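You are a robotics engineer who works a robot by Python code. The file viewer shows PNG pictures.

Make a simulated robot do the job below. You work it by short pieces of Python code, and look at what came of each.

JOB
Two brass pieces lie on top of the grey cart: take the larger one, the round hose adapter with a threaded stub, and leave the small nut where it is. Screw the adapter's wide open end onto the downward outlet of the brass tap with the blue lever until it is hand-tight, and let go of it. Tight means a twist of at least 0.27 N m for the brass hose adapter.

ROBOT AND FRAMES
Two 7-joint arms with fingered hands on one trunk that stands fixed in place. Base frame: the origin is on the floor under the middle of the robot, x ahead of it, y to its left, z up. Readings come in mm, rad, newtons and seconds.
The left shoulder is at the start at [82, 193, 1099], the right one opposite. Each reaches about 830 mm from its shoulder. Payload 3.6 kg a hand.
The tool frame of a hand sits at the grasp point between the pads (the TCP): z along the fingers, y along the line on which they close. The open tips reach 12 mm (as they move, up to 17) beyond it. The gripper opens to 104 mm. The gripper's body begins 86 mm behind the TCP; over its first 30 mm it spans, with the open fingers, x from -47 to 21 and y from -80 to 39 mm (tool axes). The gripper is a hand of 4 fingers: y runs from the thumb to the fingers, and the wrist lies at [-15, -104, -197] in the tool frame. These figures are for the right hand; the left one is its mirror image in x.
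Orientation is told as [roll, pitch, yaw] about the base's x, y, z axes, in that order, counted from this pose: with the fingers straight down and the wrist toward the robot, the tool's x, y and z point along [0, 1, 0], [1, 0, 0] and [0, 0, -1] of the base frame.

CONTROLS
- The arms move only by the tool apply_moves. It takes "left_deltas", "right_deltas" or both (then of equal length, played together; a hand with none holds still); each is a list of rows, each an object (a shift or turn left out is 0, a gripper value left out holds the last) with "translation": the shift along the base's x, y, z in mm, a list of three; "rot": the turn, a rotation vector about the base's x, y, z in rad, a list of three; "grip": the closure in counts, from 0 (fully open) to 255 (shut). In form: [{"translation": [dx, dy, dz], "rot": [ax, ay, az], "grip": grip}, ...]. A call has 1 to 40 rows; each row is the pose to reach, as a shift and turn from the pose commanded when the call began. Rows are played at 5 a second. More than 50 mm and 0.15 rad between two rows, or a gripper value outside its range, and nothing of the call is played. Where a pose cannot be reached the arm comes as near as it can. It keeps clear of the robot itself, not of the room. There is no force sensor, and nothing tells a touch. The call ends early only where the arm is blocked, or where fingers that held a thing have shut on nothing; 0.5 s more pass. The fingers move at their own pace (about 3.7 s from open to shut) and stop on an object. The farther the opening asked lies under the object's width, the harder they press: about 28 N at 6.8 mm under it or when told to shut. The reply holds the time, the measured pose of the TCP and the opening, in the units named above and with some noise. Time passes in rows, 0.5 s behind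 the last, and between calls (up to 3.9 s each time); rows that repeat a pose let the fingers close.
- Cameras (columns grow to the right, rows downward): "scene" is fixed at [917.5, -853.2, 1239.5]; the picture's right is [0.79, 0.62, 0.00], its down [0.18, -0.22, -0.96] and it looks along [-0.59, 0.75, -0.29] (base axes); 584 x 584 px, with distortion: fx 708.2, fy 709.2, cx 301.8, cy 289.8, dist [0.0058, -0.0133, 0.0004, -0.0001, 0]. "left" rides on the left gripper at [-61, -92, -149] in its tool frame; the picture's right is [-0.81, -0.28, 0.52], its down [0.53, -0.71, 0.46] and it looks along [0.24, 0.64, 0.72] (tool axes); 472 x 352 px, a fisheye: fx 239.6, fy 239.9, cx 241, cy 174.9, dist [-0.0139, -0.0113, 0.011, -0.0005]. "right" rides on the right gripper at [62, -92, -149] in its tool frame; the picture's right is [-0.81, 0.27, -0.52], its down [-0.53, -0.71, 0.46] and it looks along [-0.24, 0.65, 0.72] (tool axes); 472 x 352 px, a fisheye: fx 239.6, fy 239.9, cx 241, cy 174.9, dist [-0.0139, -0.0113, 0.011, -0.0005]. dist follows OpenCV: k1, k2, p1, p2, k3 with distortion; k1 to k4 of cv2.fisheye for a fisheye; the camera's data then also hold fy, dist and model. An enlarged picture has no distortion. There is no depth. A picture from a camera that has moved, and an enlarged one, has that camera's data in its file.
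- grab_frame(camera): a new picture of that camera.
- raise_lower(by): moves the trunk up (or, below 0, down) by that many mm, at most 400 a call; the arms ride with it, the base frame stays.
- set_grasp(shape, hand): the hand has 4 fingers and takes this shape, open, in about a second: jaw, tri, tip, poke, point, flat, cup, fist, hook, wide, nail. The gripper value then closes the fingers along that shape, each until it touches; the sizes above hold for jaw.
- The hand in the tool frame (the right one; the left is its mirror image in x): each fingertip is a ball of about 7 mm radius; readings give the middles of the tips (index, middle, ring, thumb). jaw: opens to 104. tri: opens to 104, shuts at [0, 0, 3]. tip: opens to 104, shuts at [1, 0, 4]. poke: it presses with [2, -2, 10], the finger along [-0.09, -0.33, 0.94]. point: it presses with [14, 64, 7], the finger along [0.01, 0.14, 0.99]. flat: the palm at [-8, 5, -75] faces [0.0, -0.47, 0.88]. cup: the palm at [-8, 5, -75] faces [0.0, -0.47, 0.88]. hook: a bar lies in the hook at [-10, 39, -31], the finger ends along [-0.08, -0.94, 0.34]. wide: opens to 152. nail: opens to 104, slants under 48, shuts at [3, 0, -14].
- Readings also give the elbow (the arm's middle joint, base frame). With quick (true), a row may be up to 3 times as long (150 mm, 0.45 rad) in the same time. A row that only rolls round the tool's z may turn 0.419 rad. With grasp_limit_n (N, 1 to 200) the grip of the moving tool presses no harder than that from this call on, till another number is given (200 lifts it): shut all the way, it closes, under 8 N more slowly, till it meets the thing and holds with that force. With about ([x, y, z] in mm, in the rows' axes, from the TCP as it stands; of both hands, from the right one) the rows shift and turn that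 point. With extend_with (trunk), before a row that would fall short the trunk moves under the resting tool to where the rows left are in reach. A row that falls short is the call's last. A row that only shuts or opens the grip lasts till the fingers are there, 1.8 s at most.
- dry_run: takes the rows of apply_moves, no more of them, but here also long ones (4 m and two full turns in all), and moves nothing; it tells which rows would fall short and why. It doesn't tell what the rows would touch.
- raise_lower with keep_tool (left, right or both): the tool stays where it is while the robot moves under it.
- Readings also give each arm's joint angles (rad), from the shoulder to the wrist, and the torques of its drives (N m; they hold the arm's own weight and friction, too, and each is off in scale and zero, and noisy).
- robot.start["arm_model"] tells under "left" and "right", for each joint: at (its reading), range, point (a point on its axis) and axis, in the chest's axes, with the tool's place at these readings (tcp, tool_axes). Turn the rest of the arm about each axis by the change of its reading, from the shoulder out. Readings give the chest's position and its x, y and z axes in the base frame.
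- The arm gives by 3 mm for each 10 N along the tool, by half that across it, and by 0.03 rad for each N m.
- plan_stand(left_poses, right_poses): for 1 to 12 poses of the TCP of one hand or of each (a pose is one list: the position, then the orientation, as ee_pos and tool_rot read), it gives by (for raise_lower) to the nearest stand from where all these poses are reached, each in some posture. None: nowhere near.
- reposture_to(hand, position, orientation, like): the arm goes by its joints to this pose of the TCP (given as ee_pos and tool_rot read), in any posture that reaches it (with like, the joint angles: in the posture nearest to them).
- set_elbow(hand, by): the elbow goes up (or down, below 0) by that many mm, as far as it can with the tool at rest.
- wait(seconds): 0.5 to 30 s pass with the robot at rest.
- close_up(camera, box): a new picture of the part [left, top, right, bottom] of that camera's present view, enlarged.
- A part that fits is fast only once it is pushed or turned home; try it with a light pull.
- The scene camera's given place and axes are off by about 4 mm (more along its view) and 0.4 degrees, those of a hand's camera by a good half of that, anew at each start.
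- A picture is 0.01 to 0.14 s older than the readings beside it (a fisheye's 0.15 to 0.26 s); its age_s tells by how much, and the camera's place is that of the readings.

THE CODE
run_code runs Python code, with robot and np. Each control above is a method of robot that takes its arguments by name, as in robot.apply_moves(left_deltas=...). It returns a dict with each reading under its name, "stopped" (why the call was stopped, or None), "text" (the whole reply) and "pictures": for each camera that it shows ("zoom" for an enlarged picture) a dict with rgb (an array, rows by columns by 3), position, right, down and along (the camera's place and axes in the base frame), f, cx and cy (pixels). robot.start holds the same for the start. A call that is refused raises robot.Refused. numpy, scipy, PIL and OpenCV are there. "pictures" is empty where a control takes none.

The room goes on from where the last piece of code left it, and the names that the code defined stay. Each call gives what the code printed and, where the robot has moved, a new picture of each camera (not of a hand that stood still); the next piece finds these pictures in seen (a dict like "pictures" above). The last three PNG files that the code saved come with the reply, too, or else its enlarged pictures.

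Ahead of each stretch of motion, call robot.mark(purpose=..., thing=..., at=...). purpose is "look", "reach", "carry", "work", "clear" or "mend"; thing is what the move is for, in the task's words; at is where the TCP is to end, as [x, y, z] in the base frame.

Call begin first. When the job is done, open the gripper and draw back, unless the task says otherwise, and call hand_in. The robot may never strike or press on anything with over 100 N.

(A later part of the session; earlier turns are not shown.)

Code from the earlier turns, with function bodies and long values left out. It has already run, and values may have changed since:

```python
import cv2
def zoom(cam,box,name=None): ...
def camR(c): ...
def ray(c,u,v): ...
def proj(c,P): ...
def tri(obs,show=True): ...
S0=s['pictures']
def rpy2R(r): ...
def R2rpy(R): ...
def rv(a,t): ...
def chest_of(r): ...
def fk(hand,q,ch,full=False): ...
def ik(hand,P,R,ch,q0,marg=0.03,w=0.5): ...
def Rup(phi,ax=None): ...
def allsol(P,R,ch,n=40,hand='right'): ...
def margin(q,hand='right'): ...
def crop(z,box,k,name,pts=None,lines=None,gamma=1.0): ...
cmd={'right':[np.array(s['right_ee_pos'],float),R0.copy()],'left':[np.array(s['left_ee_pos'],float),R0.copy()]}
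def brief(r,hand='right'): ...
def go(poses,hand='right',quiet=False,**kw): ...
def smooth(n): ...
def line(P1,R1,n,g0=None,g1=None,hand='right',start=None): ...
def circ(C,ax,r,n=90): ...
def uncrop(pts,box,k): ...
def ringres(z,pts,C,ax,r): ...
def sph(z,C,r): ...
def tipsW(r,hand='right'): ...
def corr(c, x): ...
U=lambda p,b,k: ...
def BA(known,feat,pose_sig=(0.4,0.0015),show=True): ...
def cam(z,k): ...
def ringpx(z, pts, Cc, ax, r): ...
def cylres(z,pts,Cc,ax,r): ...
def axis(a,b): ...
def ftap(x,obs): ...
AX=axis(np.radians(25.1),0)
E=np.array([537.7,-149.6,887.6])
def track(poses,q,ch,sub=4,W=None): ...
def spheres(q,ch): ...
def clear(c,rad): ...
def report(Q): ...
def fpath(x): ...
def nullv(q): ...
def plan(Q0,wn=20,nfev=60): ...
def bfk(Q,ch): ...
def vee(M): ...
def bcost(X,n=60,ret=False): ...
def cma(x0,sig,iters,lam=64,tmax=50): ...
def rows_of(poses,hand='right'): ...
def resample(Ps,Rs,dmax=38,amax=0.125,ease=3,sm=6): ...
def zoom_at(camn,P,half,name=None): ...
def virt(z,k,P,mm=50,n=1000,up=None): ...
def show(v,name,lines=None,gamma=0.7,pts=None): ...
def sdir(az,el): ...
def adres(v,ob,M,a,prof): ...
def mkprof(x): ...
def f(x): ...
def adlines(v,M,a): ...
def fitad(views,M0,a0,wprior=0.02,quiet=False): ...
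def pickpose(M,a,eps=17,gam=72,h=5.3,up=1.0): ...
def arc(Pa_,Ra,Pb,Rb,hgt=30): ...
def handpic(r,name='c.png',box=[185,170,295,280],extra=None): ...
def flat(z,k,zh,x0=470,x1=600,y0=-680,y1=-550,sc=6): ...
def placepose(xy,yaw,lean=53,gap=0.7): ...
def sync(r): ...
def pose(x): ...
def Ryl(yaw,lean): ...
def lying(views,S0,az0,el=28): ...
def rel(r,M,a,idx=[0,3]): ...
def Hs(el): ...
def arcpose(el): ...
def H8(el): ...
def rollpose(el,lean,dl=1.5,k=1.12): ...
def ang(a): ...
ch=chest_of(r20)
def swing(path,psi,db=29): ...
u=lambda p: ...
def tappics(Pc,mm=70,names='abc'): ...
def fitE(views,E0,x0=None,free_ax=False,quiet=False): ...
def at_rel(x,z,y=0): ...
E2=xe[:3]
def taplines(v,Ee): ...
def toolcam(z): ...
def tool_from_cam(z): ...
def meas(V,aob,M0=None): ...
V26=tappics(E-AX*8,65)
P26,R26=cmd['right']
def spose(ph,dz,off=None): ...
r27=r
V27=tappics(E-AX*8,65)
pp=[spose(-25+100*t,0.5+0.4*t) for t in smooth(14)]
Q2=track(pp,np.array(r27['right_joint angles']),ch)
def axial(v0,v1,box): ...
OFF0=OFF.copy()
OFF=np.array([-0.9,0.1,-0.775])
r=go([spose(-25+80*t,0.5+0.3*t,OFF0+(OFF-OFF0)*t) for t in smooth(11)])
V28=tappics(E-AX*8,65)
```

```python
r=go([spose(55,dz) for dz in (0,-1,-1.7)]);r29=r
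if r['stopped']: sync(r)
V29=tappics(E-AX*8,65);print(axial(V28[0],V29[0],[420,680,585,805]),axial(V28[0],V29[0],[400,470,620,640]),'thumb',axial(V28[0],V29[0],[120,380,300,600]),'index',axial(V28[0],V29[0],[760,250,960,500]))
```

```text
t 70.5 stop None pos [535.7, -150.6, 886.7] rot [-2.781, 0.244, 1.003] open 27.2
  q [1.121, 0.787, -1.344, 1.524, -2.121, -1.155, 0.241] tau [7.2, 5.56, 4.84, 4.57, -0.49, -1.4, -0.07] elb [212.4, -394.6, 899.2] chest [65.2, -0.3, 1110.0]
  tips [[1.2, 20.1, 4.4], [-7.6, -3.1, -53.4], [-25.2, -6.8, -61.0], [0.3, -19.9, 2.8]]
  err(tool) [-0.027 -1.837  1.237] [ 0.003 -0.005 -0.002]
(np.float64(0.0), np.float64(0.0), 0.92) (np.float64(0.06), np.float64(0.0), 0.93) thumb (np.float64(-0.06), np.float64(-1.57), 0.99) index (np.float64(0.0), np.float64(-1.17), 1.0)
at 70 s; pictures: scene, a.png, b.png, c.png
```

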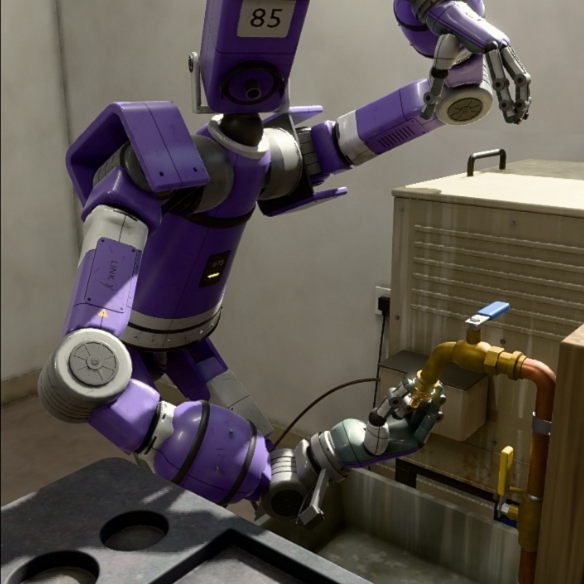

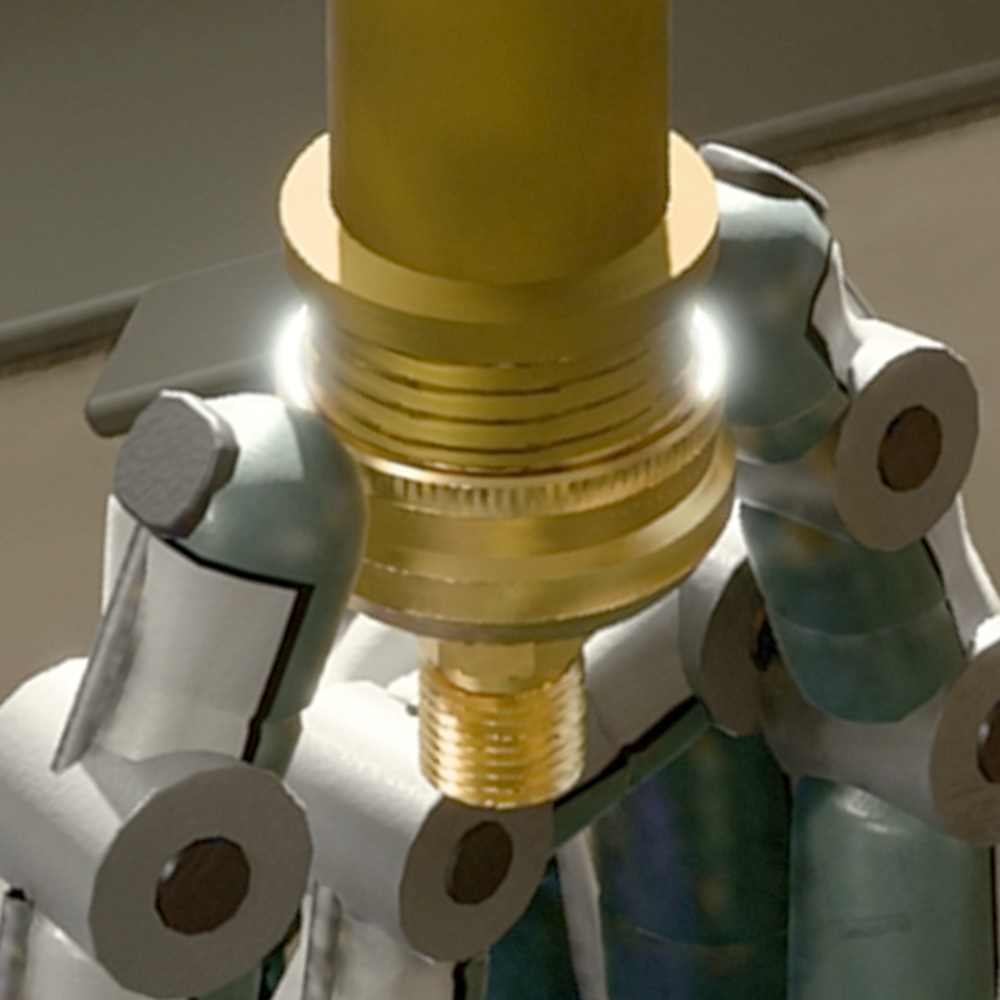

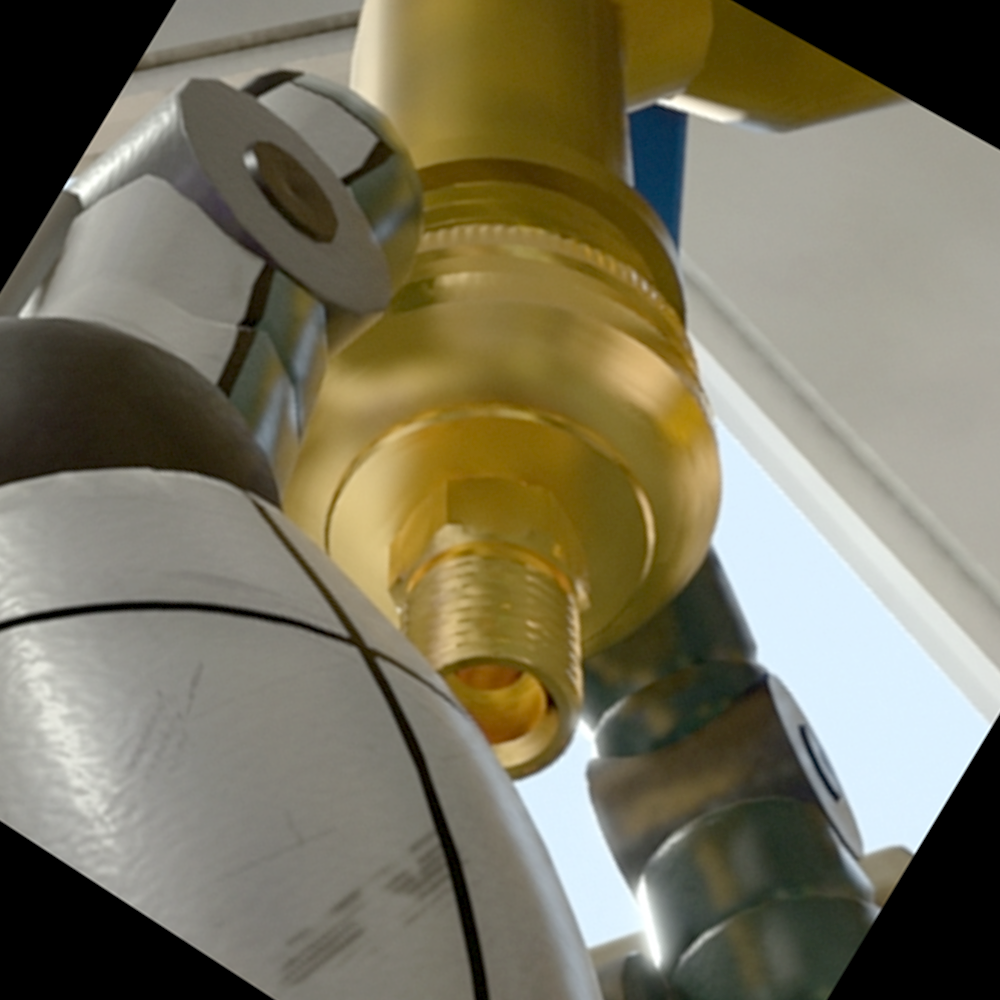

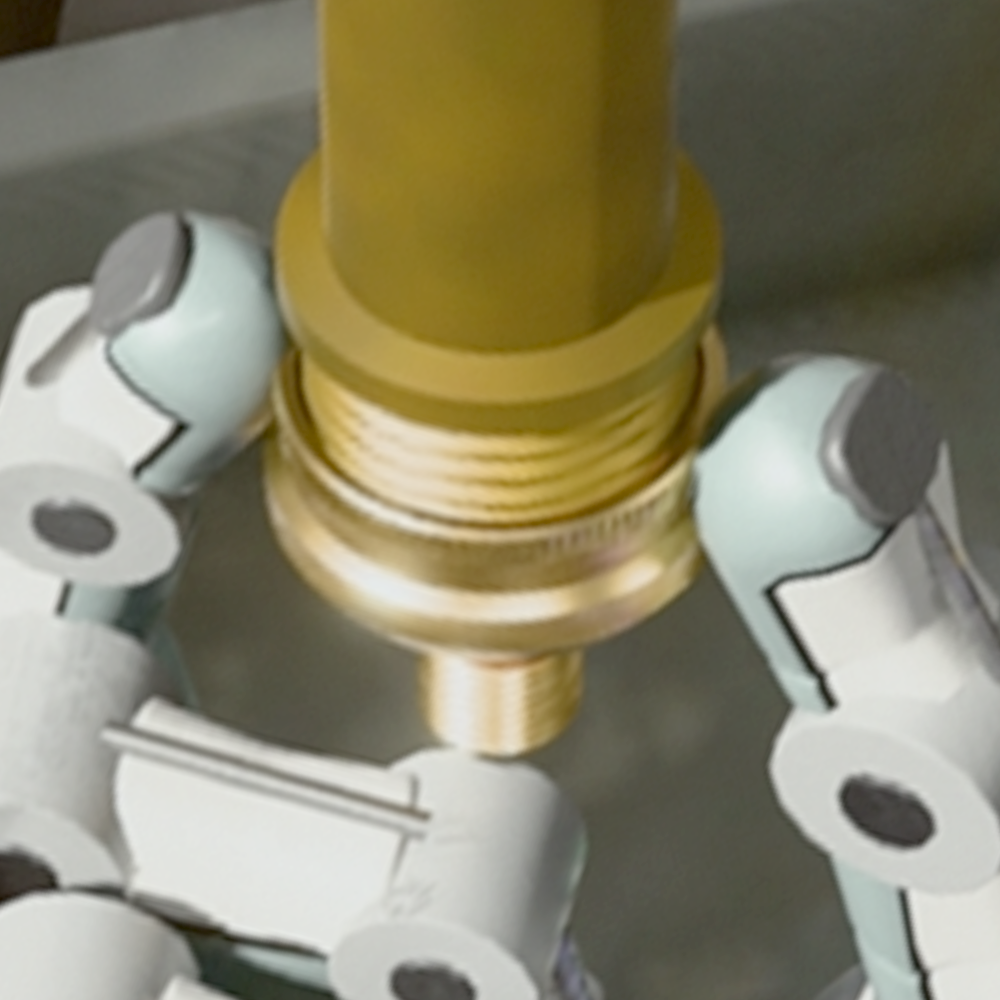

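```python
q29=np.array(r29['right_joint angles']);P,R=cmd['right']
corner=np.array([297,-395,840.])
def fclear(q):
    pts=fk('right',q[:7],ch,True)[2];a,b=pts[4],pts[5];e=pts[3]
    o=[np.linalg.norm(e-corner)-55]
    for t,rr in ((-0.25,38),(0,40),(0.2,55),(0.45,60),(0.65,55)): o.append(np.linalg.norm(a+(b-a)*t-np.r_[max(297,(a+(b-a)*t)[0]),-395,min(840,(a+(b-a)*t)[2])])-rr)
    return round(min(o))
for dzz in (0,-20,-40):
    q=track([(P,R)],q29,ch)[-1,:7];z0=fk('right',q,ch,True)[2][3][2]
    while fk('right',q,ch,True)[2][3][2]>z0+dzz+0.1:
        n=nullv(q);n*=-np.sign(fk('right',q+1e-3*n,ch,True)[2][3][2]-fk('right',q,ch,True)[2][3][2]);q,_=ik('right',P,R,ch,q+0.02*n)
    Qa=track([spose(a,-1) for a in range(50,-86,-5)],q,ch,sub=1);Qb=track([spose(a,-1) for a in range(60,111,5)],q,ch,sub=1)
    print(dzz,fclear(q),[fclear(x) for x in Qb]);report(Qa[[-4,-2,-1]]);report(Qb[[-5,-3,-1]])
print(robot.dry_run(right_deltas=rows_of([spose(a,-1) for a in list(range(35,-86,-20))+list(range(-65,116,20))]))['text'])
```

```text
0 6 [2, -1, -2, -2, -2, -3, -3, -1, 4, 10, 17]
[ 0.96  0.13 -0.86  1.11 -1.86 -1.7  -1.87  0.  ] [ 538. -149.  885.] z [0.4 0.  0.9] y [ 0.3 -0.9 -0.1] elb [ 219. -211.  818.] wr [435. -46. 716.] spout 0 -22
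[ 1.01  0.07 -0.84  0.97 -1.9  -1.79 -1.94  0.  ] [ 538. -150.  885.] z [0.4 0.  0.9] y [ 0.2 -1.  -0.1] elb [ 233. -194.  824.] wr [451. -44. 708.] spout 0 -22
[ 1.04  0.05 -0.82  0.9  -1.92 -1.84 -1.98  0.  ] [ 538. -150.  885.] z [0.4 0.  0.9] y [ 0.1 -1.  -0. ] elb [ 240. -186.  829.] wr [460. -44. 704.] spout 0 -22
[ 1.28  0.69 -1.5   1.2  -2.35 -1.52  0.97  0.  ] [ 536. -150.  886.] z [ 0.4 -0.   0.9] y [-0.  1.  0.] elb [ 252. -368.  903.] wr [ 439. -254.  714.] spout 0 -22
[ 1.31  0.63 -1.52  1.07 -2.38 -1.65  1.15  0.  ] [ 536. -150.  886.] z [ 0.4 -0.   0.9] y [-0.2  1.   0.1] elb [ 264. -352.  900.] wr [ 456. -255.  706.] spout 0 -22
[ 1.33  0.55 -1.54  0.93 -2.4  -1.8   1.34  0.  ] [ 536. -150.  886.] z [ 0.4 -0.   0.9] y [-0.3  0.9  0.1] elb [ 276. -332.  896.] wr [ 472. -253.  698.] spout 0 -22
-20 17 [13, 9, 5, 3, 3, 1, -1, -1, 2, 8, 16]
[ 0.83 -0.03 -0.5   1.11 -2.2  -1.5  -1.77  0.  ] [ 538. -149.  885.] z [0.4 0.  0.9] y [ 0.3 -0.9 -0.1] elb [ 188. -169.  805.] wr [435. -46. 716.] spout 0 -22
[ 0.9  -0.07 -0.47  0.97 -2.25 -1.62 -1.85  0.  ] [ 538. -150.  885.] z [0.4 0.  0.9] y [ 0.2 -1.  -0.1] elb [ 207. -157.  814.] wr [451. -44. 708.] spout 0 -22
[ 0.93 -0.09 -0.45  0.89 -2.27 -1.69 -1.88  0.  ] [ 538. -150.  885.] z [0.4 0.  0.9] y [ 0.1 -1.  -0. ] elb [ 217. -152.  819.] wr [460. -44. 704.] spout 0 -22
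[ 1.17  0.67 -1.3   1.2  -2.49 -1.46  1.03  0.  ] [ 536. -150.  886.] z [ 0.4 -0.   0.9] y [-0.  1.  0.] elb [ 237. -365.  888.] wr [ 439. -254.  714.] spout 0 -22
[ 1.21  0.62 -1.33  1.07 -2.51 -1.6   1.21  0.  ] [ 536. -150.  886.] z [ 0.4 -0.   0.9] y [-0.2  1.   0.1] elb [ 250. -350.  886.] wr [ 456. -255.  706.] spout 0 -22
[ 1.25  0.54 -1.36  0.93 -2.52 -1.75  1.39  0.  ] [ 536. -150.  886.] z [ 0.4 -0.   0.9] y [-0.3  0.9  0.1] elb [ 264. -330.  884.] wr [ 472. -253.  698.] spout 0 -22
-40 29 [22, 18, 15, 13, 12, 12, 13, 11, 12, 15, 21]
[ 0.76 -0.27 -0.09  1.11 -2.64 -1.33 -1.57  0.  ] [ 538. -149.  885.] z [0.4 0.  0.9] y [ 0.3 -0.9 -0.1] elb [ 168. -108.  810.] wr [435. -46. 716.] spout 0 -22
[ 0.84 -0.28 -0.04  0.97 -2.68 -1.47 -1.67  0.  ] [ 538. -150.  885.] z [0.4 0.  0.9] y [ 0.2 -1.  -0.1] elb [ 191. -105.  819.] wr [451. -44. 708.] spout 0 -22
[ 0.89 -0.28 -0.02  0.89 -2.69 -1.55 -1.72  0.  ] [ 538. -150.  885.] z [0.4 0.  0.9] y [ 0.1 -1.  -0. ] elb [ 203. -105.  824.] wr [460. -44. 704.] spout 0 -22
[ 1.07  0.64 -1.11  1.2  -2.63 -1.41  1.11  0.  ] [ 536. -150.  886.] z [ 0.4 -0.   0.9] y [-0.  1.  0.] elb [ 221. -359.  872.] wr [ 439. -254.  714.] spout 0 -22
[ 1.12  0.59 -1.14  1.07 -2.65 -1.56  1.29  0.  ] [ 536. -150.  886.] z [ 0.4 -0.   0.9] y [-0.2  1.   0.1] elb [ 236. -345.  872.] wr [ 456. -255.  706.] spout 0 -22
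[ 1.17  0.52 -1.17  0.93 -2.66 -1.71  1.46  0.  ] [ 536. -150.  886.] z [ 0.4 -0.   0.9] y [-0.3  0.9  0.1] elb [ 252. -326.  872.] wr [ 472. -253.  698.] spout 0 -22
every row is in reach
right fingertips at the last pose, as now bent (base frame): [[530.0, -132.0, 893.0], [508.0, -156.0, 840.0], [491.0, -166.0, 839.0], [545.0, -168.0, 885.0]]
at 70 s; pictures: scene
```

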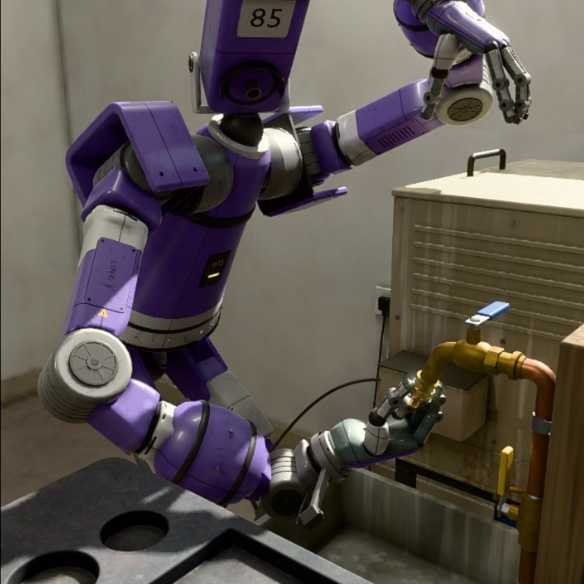

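```python
zf_=zoom('scene',[20,300,304,584]);c=cam(zf_,'s');pts=fk('right',q29,ch,True)[2];a,b=pts[4],pts[5]
crop(zf_,[0,0,584,584],2,'a.png',gamma=0.6,lines=[sph(c,a+(b-a)*t,rr) for t,rr in ((-0.25,38),(0,40),(0.2,55),(0.45,60),(0.65,55))]+[sph(c,pts[3],55),sph(c,corner,3),proj(c,np.array([[297,-600,840],corner,[600,-405,840]]))]);
```

```text
at 70 s; pictures: a.png
```

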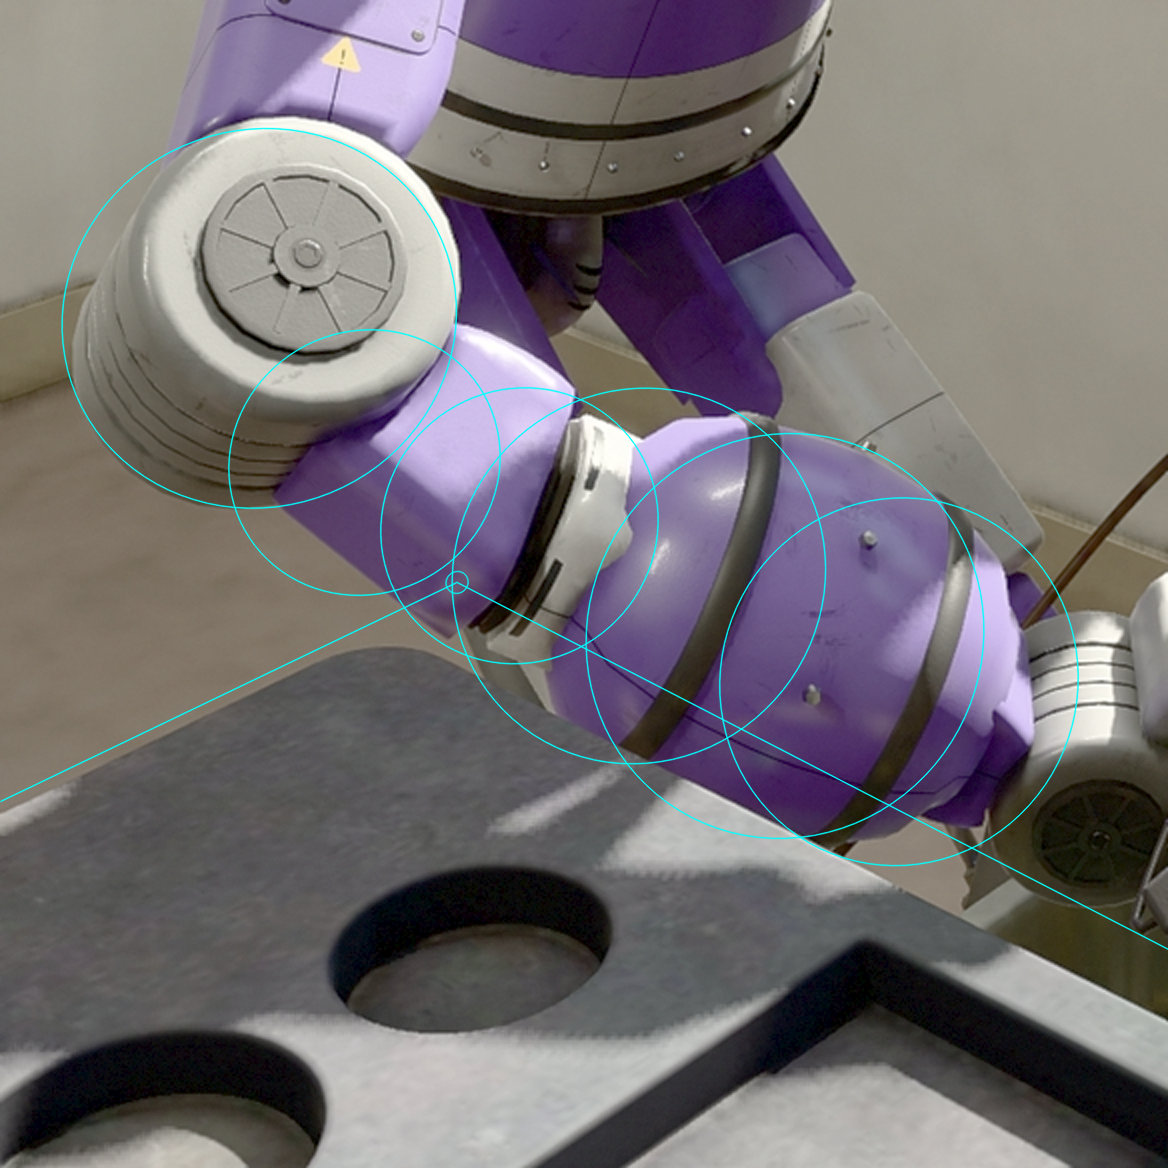

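```python
p,d=ray(c,385/2,647/2);print(p+d*(840-p[2])/d[2])
def ramp(a,b,step=8.3,ease=2):
    n=int(np.ceil(abs(b-a)/step))+ease
    v=np.minimum(1,np.minimum((np.arange(n)+1)/(ease+1),(n-np.arange(n))/(ease+1)));return a+(b-a)*np.cumsum(v)/v.sum()
OFF=np.array([-0.6,0.4,-0.775]);adv=0.7
def windback(ph0,ph1,g=152,h=-2.2):
    P,R=cmd['right'];robot.mark(purpose='reach',thing='brass hose adapter',at=[float(x) for x in spose(ph1,adv+h)[0]])
    r=go([(P,R,g)]+[spose(a,adv+h) for a in ramp(ph0,ph1)])
    if r['stopped']: sync(r)
    return r
r30=windback(55,-80)
V30=tappics(E-AX*8,65)
```

```text
[ 310.822 -429.799  840.   ]
t 75.8 stop None pos [538.2, -150.3, 885.2] rot [2.706, 0.072, -1.41] open 40.5
  q [0.997, 0.072, -0.813, 0.981, -1.923, -1.778, -1.943] tau [9.47, -2.48, 2.08, 5.68, -0.78, -0.33, 0.02] elb [230.5, -194.3, 821.4] chest [65.1, -0.5, 1109.1]
  tips [[1.0, 28.1, 4.1], [-8.3, -3.0, -48.1], [-25.5, -6.2, -56.0], [0.7, -27.8, 4.0]]
  err(tool) [-0.425  0.381  0.739] [ 0.003 -0.004  0.001]
at 76 s; pictures: scene, right, a.png, b.png, c.png
```

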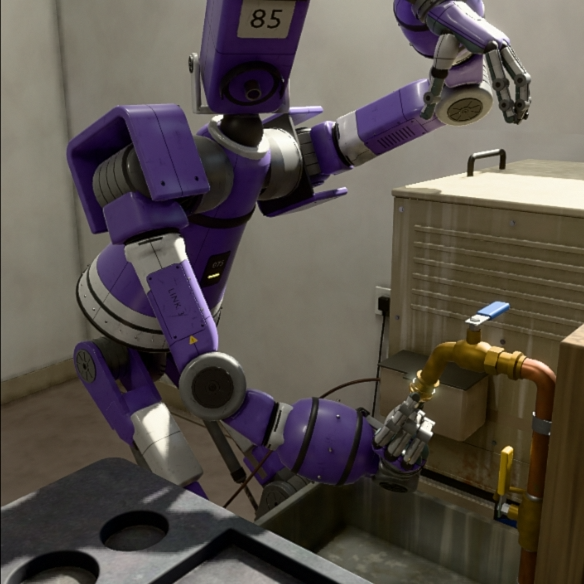

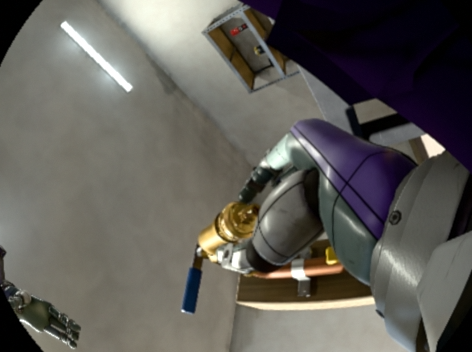

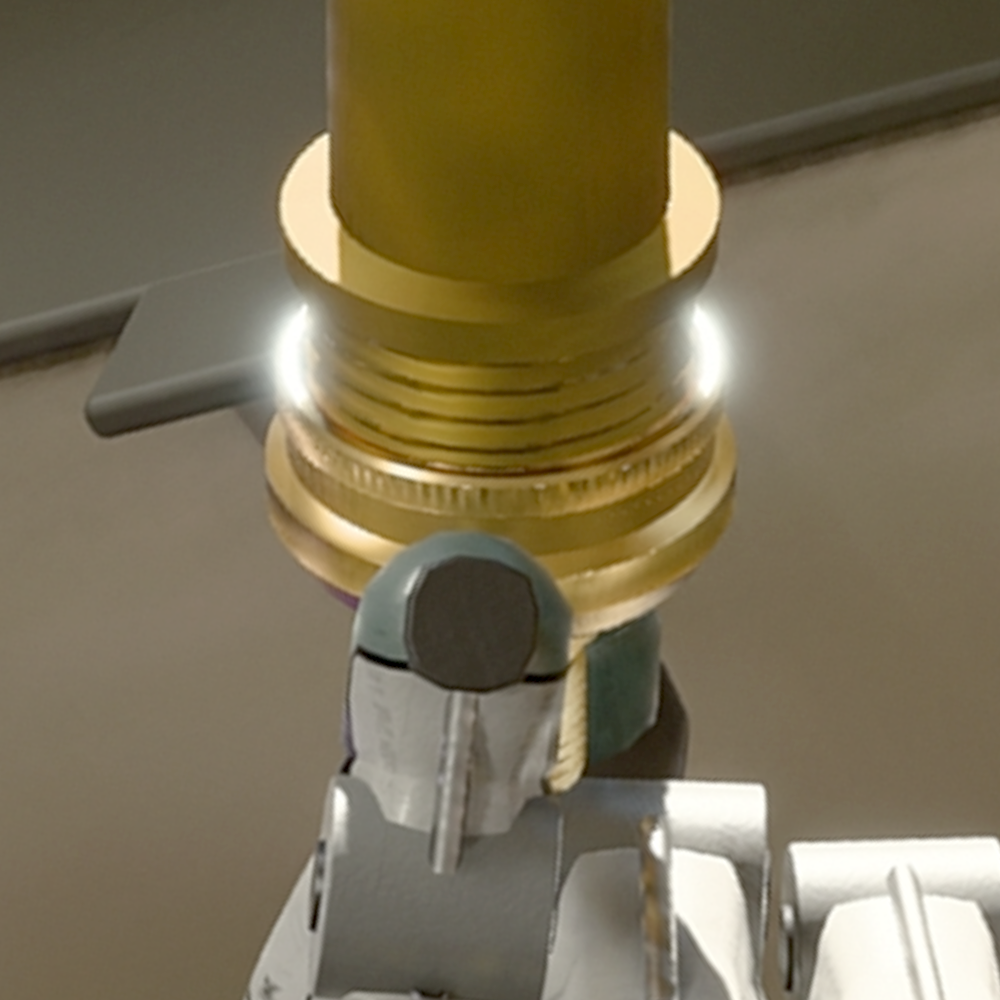

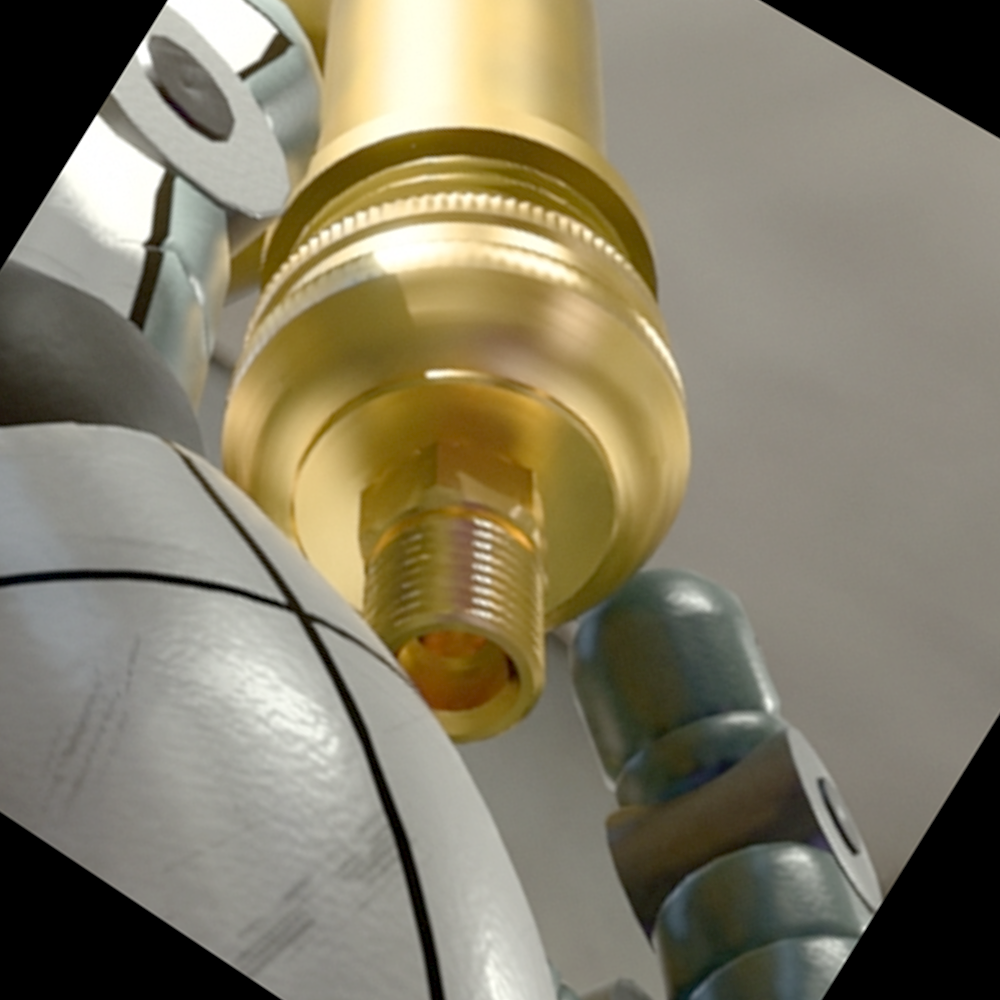

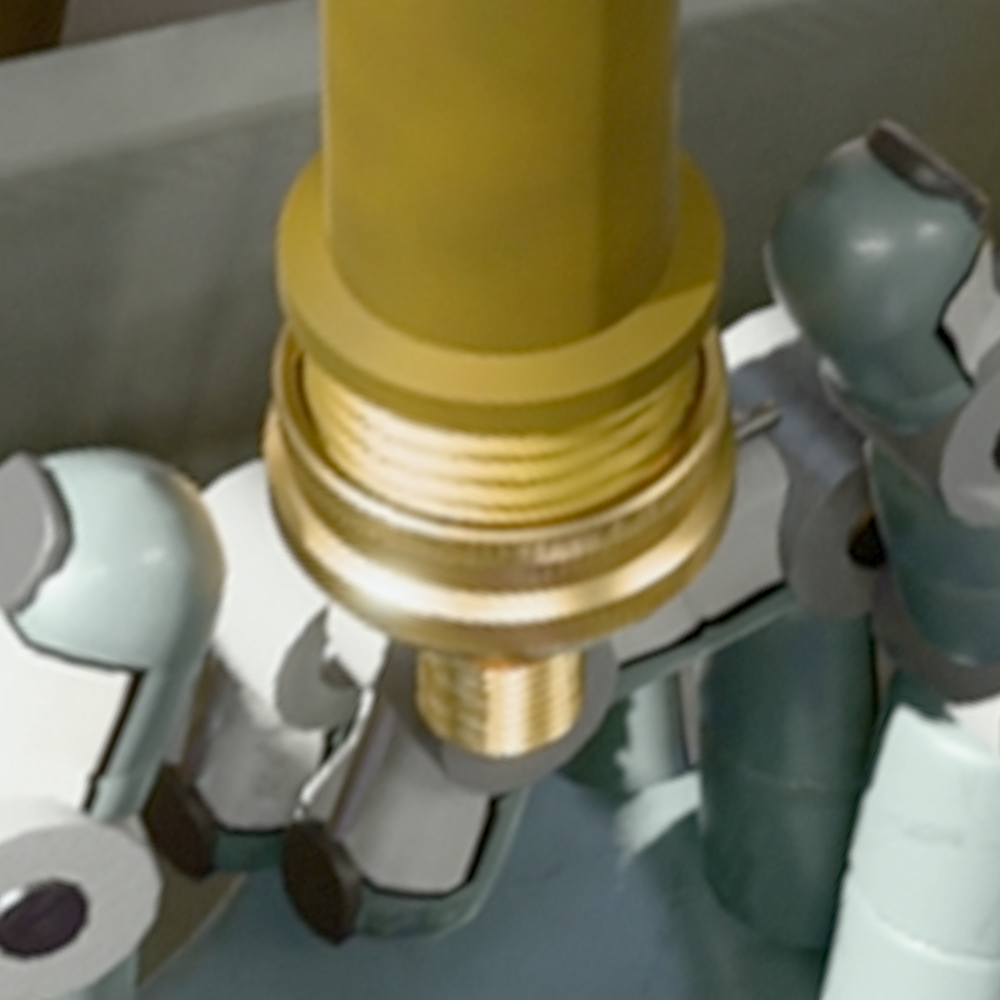

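```python
PITCH=2.2
def stroke(ph0,ph1,F,h=-2.2,step=8.3,hold=0):
    P,R=cmd['right'];robot.mark(purpose='work',thing='brass hose adapter',at=[float(x) for x in spose(ph1,adv+h)[0]])
    r=go([(P,R,255)]*(1+hold)+[spose(a,adv+h+PITCH*(a-ph0)/360) for a in ramp(ph0,ph1,step)],grasp_limit_n=F)
    if r['stopped']: sync(r)
    return r
def advance(V): return [axial(V30[0],V[0],b) for b in ([255,430,345,590],[660,430,745,590])]
r31=stroke(-80,95,4)
V31=tappics(E-AX*8,65,'ab');print(advance(V31))
```

```text
t 81.9 stop None pos [536.6, -149.4, 886.2] rot [-2.709, -0.032, 1.65] open 25.5
  q [1.281, 0.658, -1.484, 1.134, -2.395, -1.576, 1.07] tau [9.57, 5.0, 4.72, 2.29, 0.18, -1.08, 0.0] elb [257.3, -359.0, 902.1] chest [65.2, -0.3, 1109.5]
  tips [[0.5, 19.3, 4.9], [-7.6, -3.1, -55.1], [-25.0, -6.7, -61.9], [-0.6, -20.9, 3.4]]
  err(tool) [-0.098 -0.029 -0.103] [-0.005 -0.004 -0.002]
[(np.float64(-0.65), np.float64(1.64), 0.48), (np.float64(-0.78), np.float64(0.23), 0.75)]
at 82 s; pictures: scene, right, a.png, b.png
```

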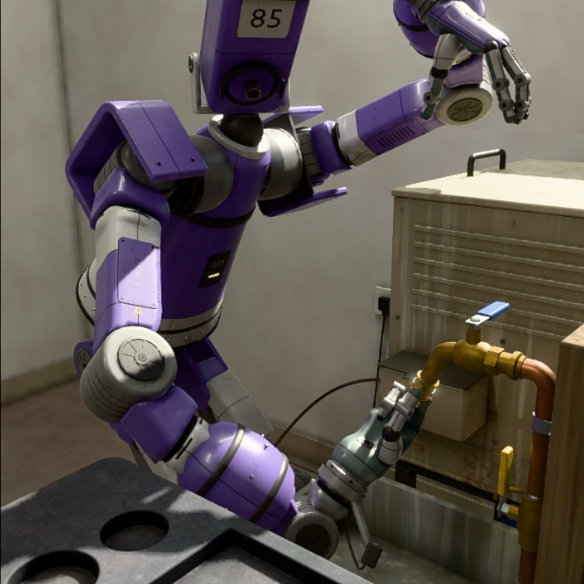

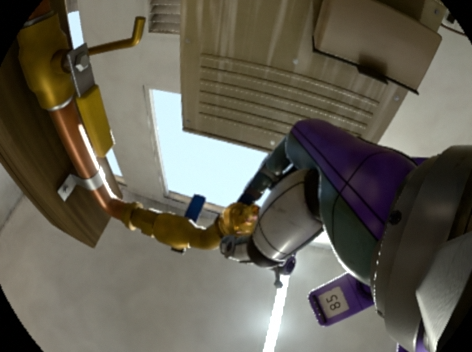

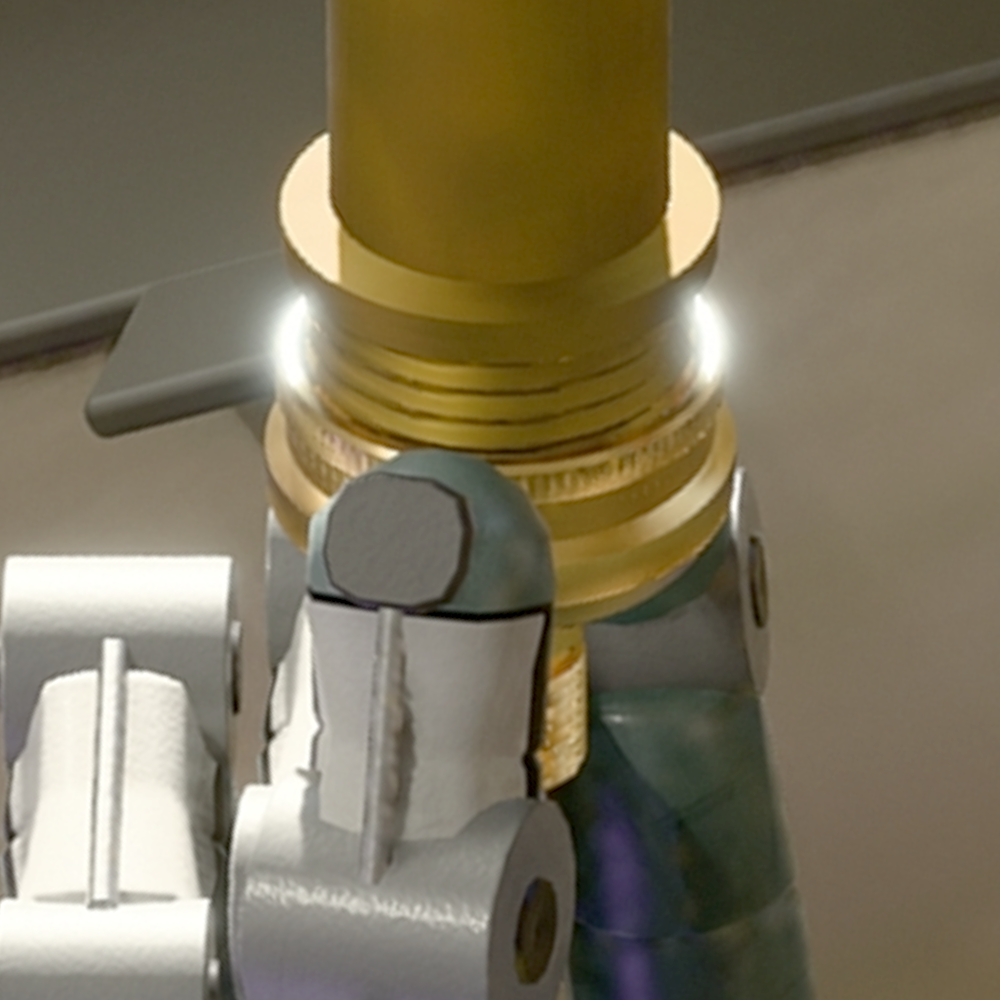

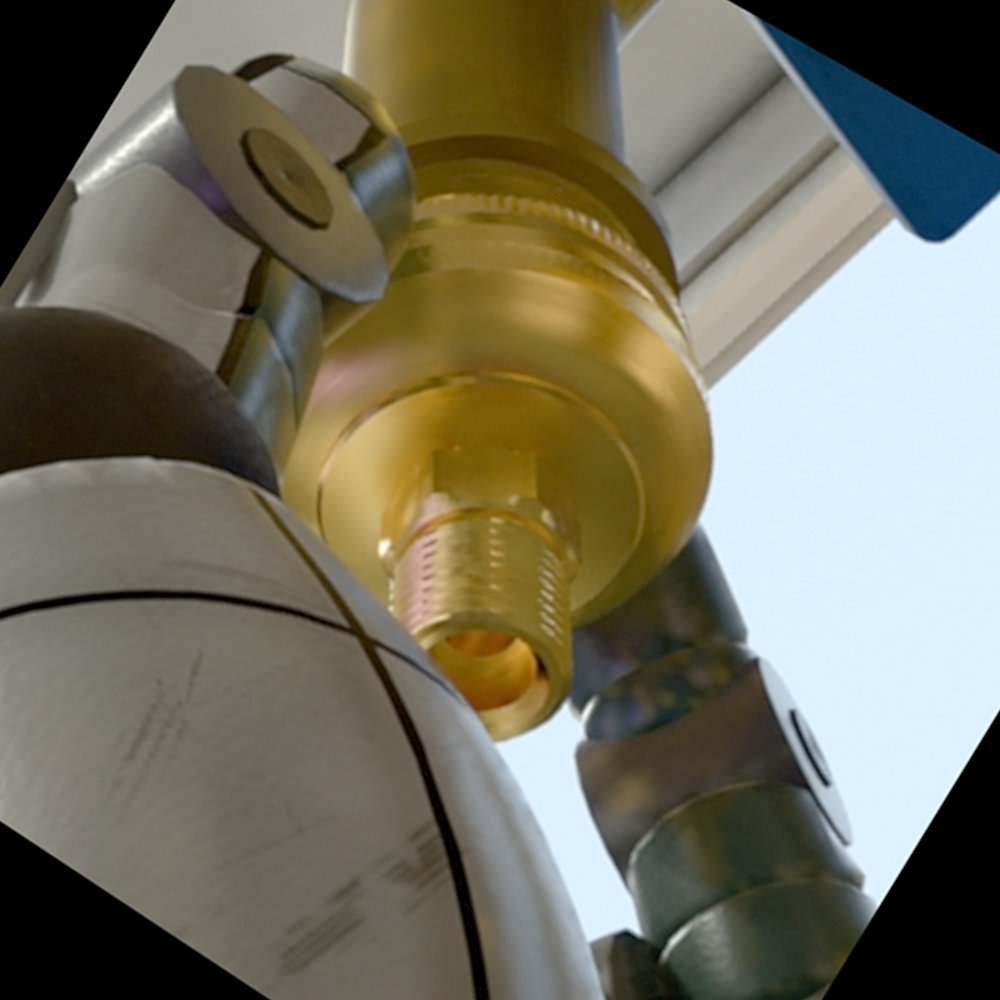

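```python
adv=1.75
r=windback(95,-80)
r=stroke(-80,95,4)
V32=tappics(E-AX*8,65,'abc')
```

```text
t 88.1 stop None pos [536.4, -150.7, 884.7] rot [2.707, 0.071, -1.41] open 41.9
  q [0.993, 0.07, -0.803, 0.984, -1.93, -1.773, -1.944] tau [9.33, -2.55, 1.93, 5.68, -0.78, -0.34, 0.01] elb [227.9, -191.7, 820.0] chest [65.0, -0.5, 1109.4]
  tips [[0.0, 28.2, 4.6], [-7.0, -3.0, -47.8], [-25.1, -7.2, -55.6], [0.4, -28.9, 3.0]]
  err(tool) [ 1.041  0.528 -1.527] [ 0.004 -0.003  0.001]
t 94.4 stop None pos [536.9, -149.2, 886.8] rot [-2.71, -0.037, 1.651] open 24.2
  q [1.271, 0.658, -1.459, 1.136, -2.409, -1.569, 1.077] tau [9.7, 4.69, 4.82, 2.35, 0.17, -1.03, 0.04] elb [254.5, -362.3, 897.7] chest [65.1, -0.4, 1109.0]
  tips [[-0.3, 19.0, 3.4], [-8.1, -2.2, -54.1], [-24.6, -5.6, -60.8], [0.5, -20.8, 3.1]]
  err(tool) [-0.064  0.169 -0.483] [-0.    -0.005  0.001]
at 94 s; pictures: scene, a.png, b.png, c.png
```

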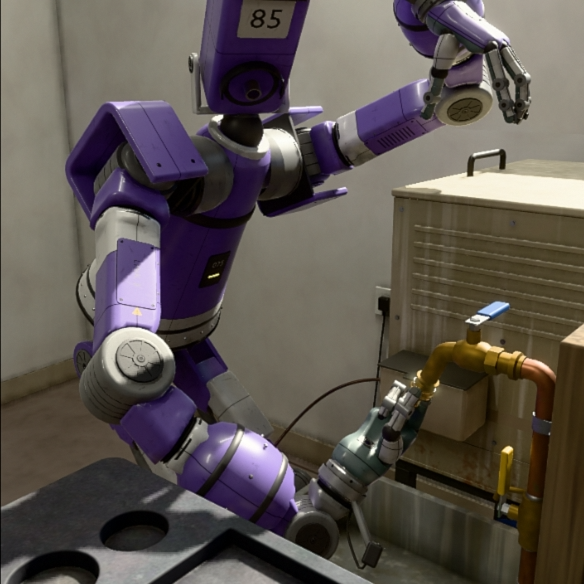

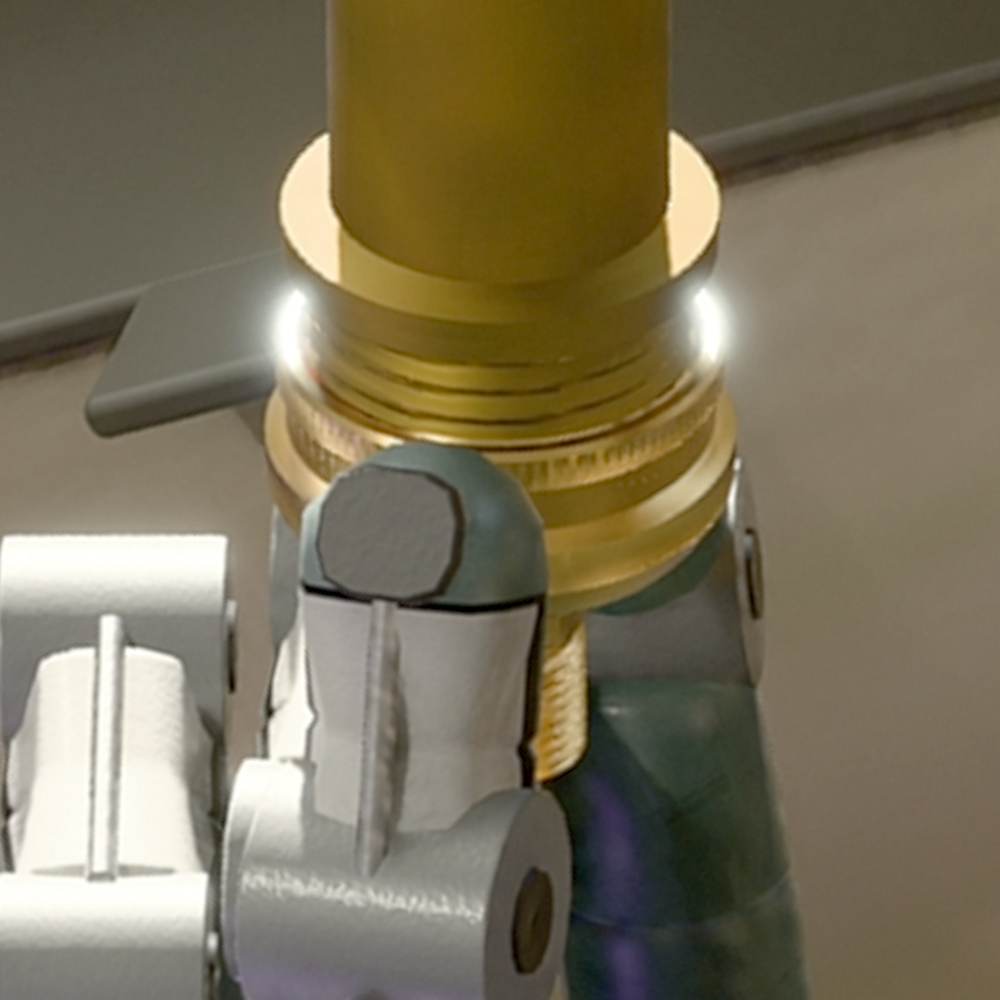

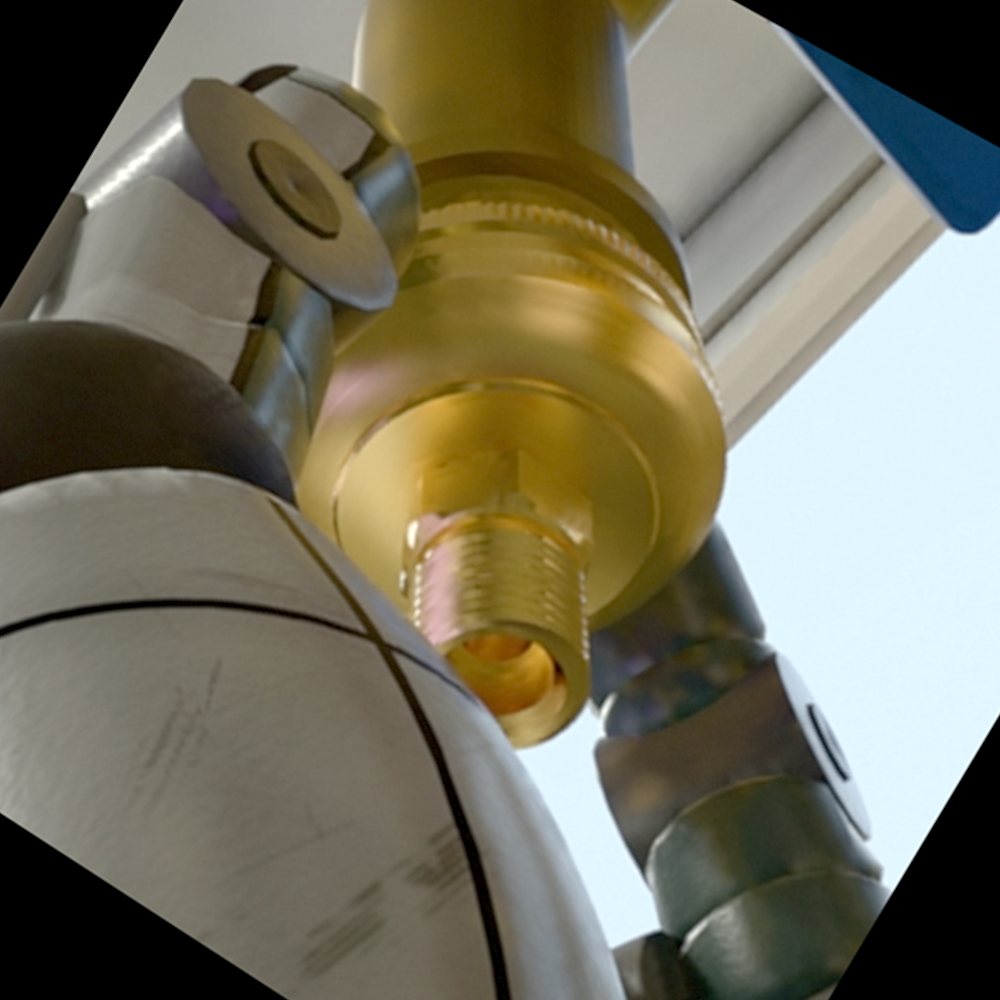

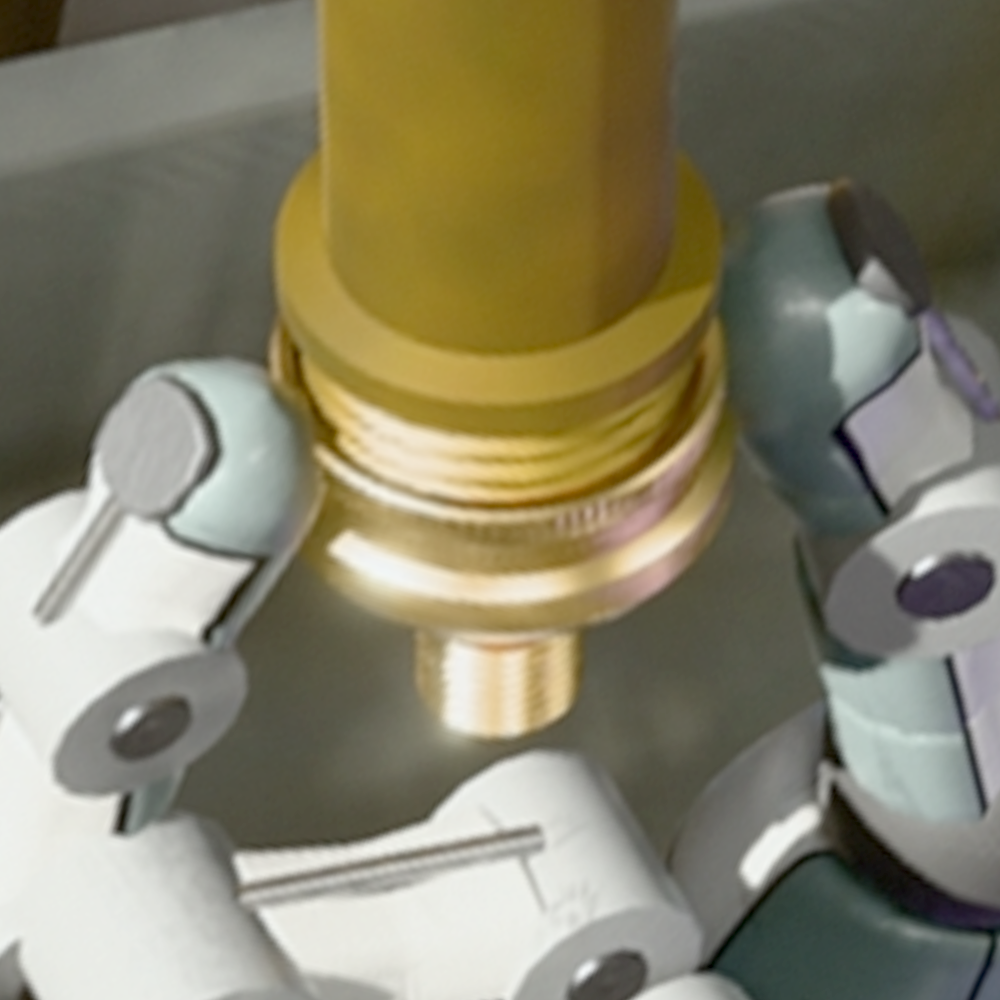

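```python
from PIL import Image
def gam(a,g=0.65): return (255*(a/255.)**g).astype(np.uint8)
def side(vs,box,name,sc=2):
    ims=[cv2.resize(gam(v['rgb'][box[1]:box[3],box[0]:box[2]]),None,fx=sc,fy=sc,interpolation=cv2.INTER_CUBIC) for v in vs]
    Image.fromarray(np.hstack(ims)).save(name)
for a,b in ((V30,V31),(V31,V32)):
    print(axial(a[0],b[0],(560,480,740,600)), axial(a[0],b[0],(330,230,700,330)))
side([V30[0],V31[0],V32[0]],(480,250,760,650),'a.png')
side([V30[1],V31[1],V32[1]],(340,380,660,760),'b.png')
side([V30[2],V31[2],V32[2]],(360,350,660,760),'c.png')
```

```text
(np.float64(-0.46), np.float64(0.63), 0.68) (np.float64(0.0), np.float64(0.08), 0.99)
(np.float64(-0.13), np.float64(0.86), 0.96) (np.float64(0.0), np.float64(0.0), 1.0)
at 94 s; pictures: a.png, b.png, c.png
```

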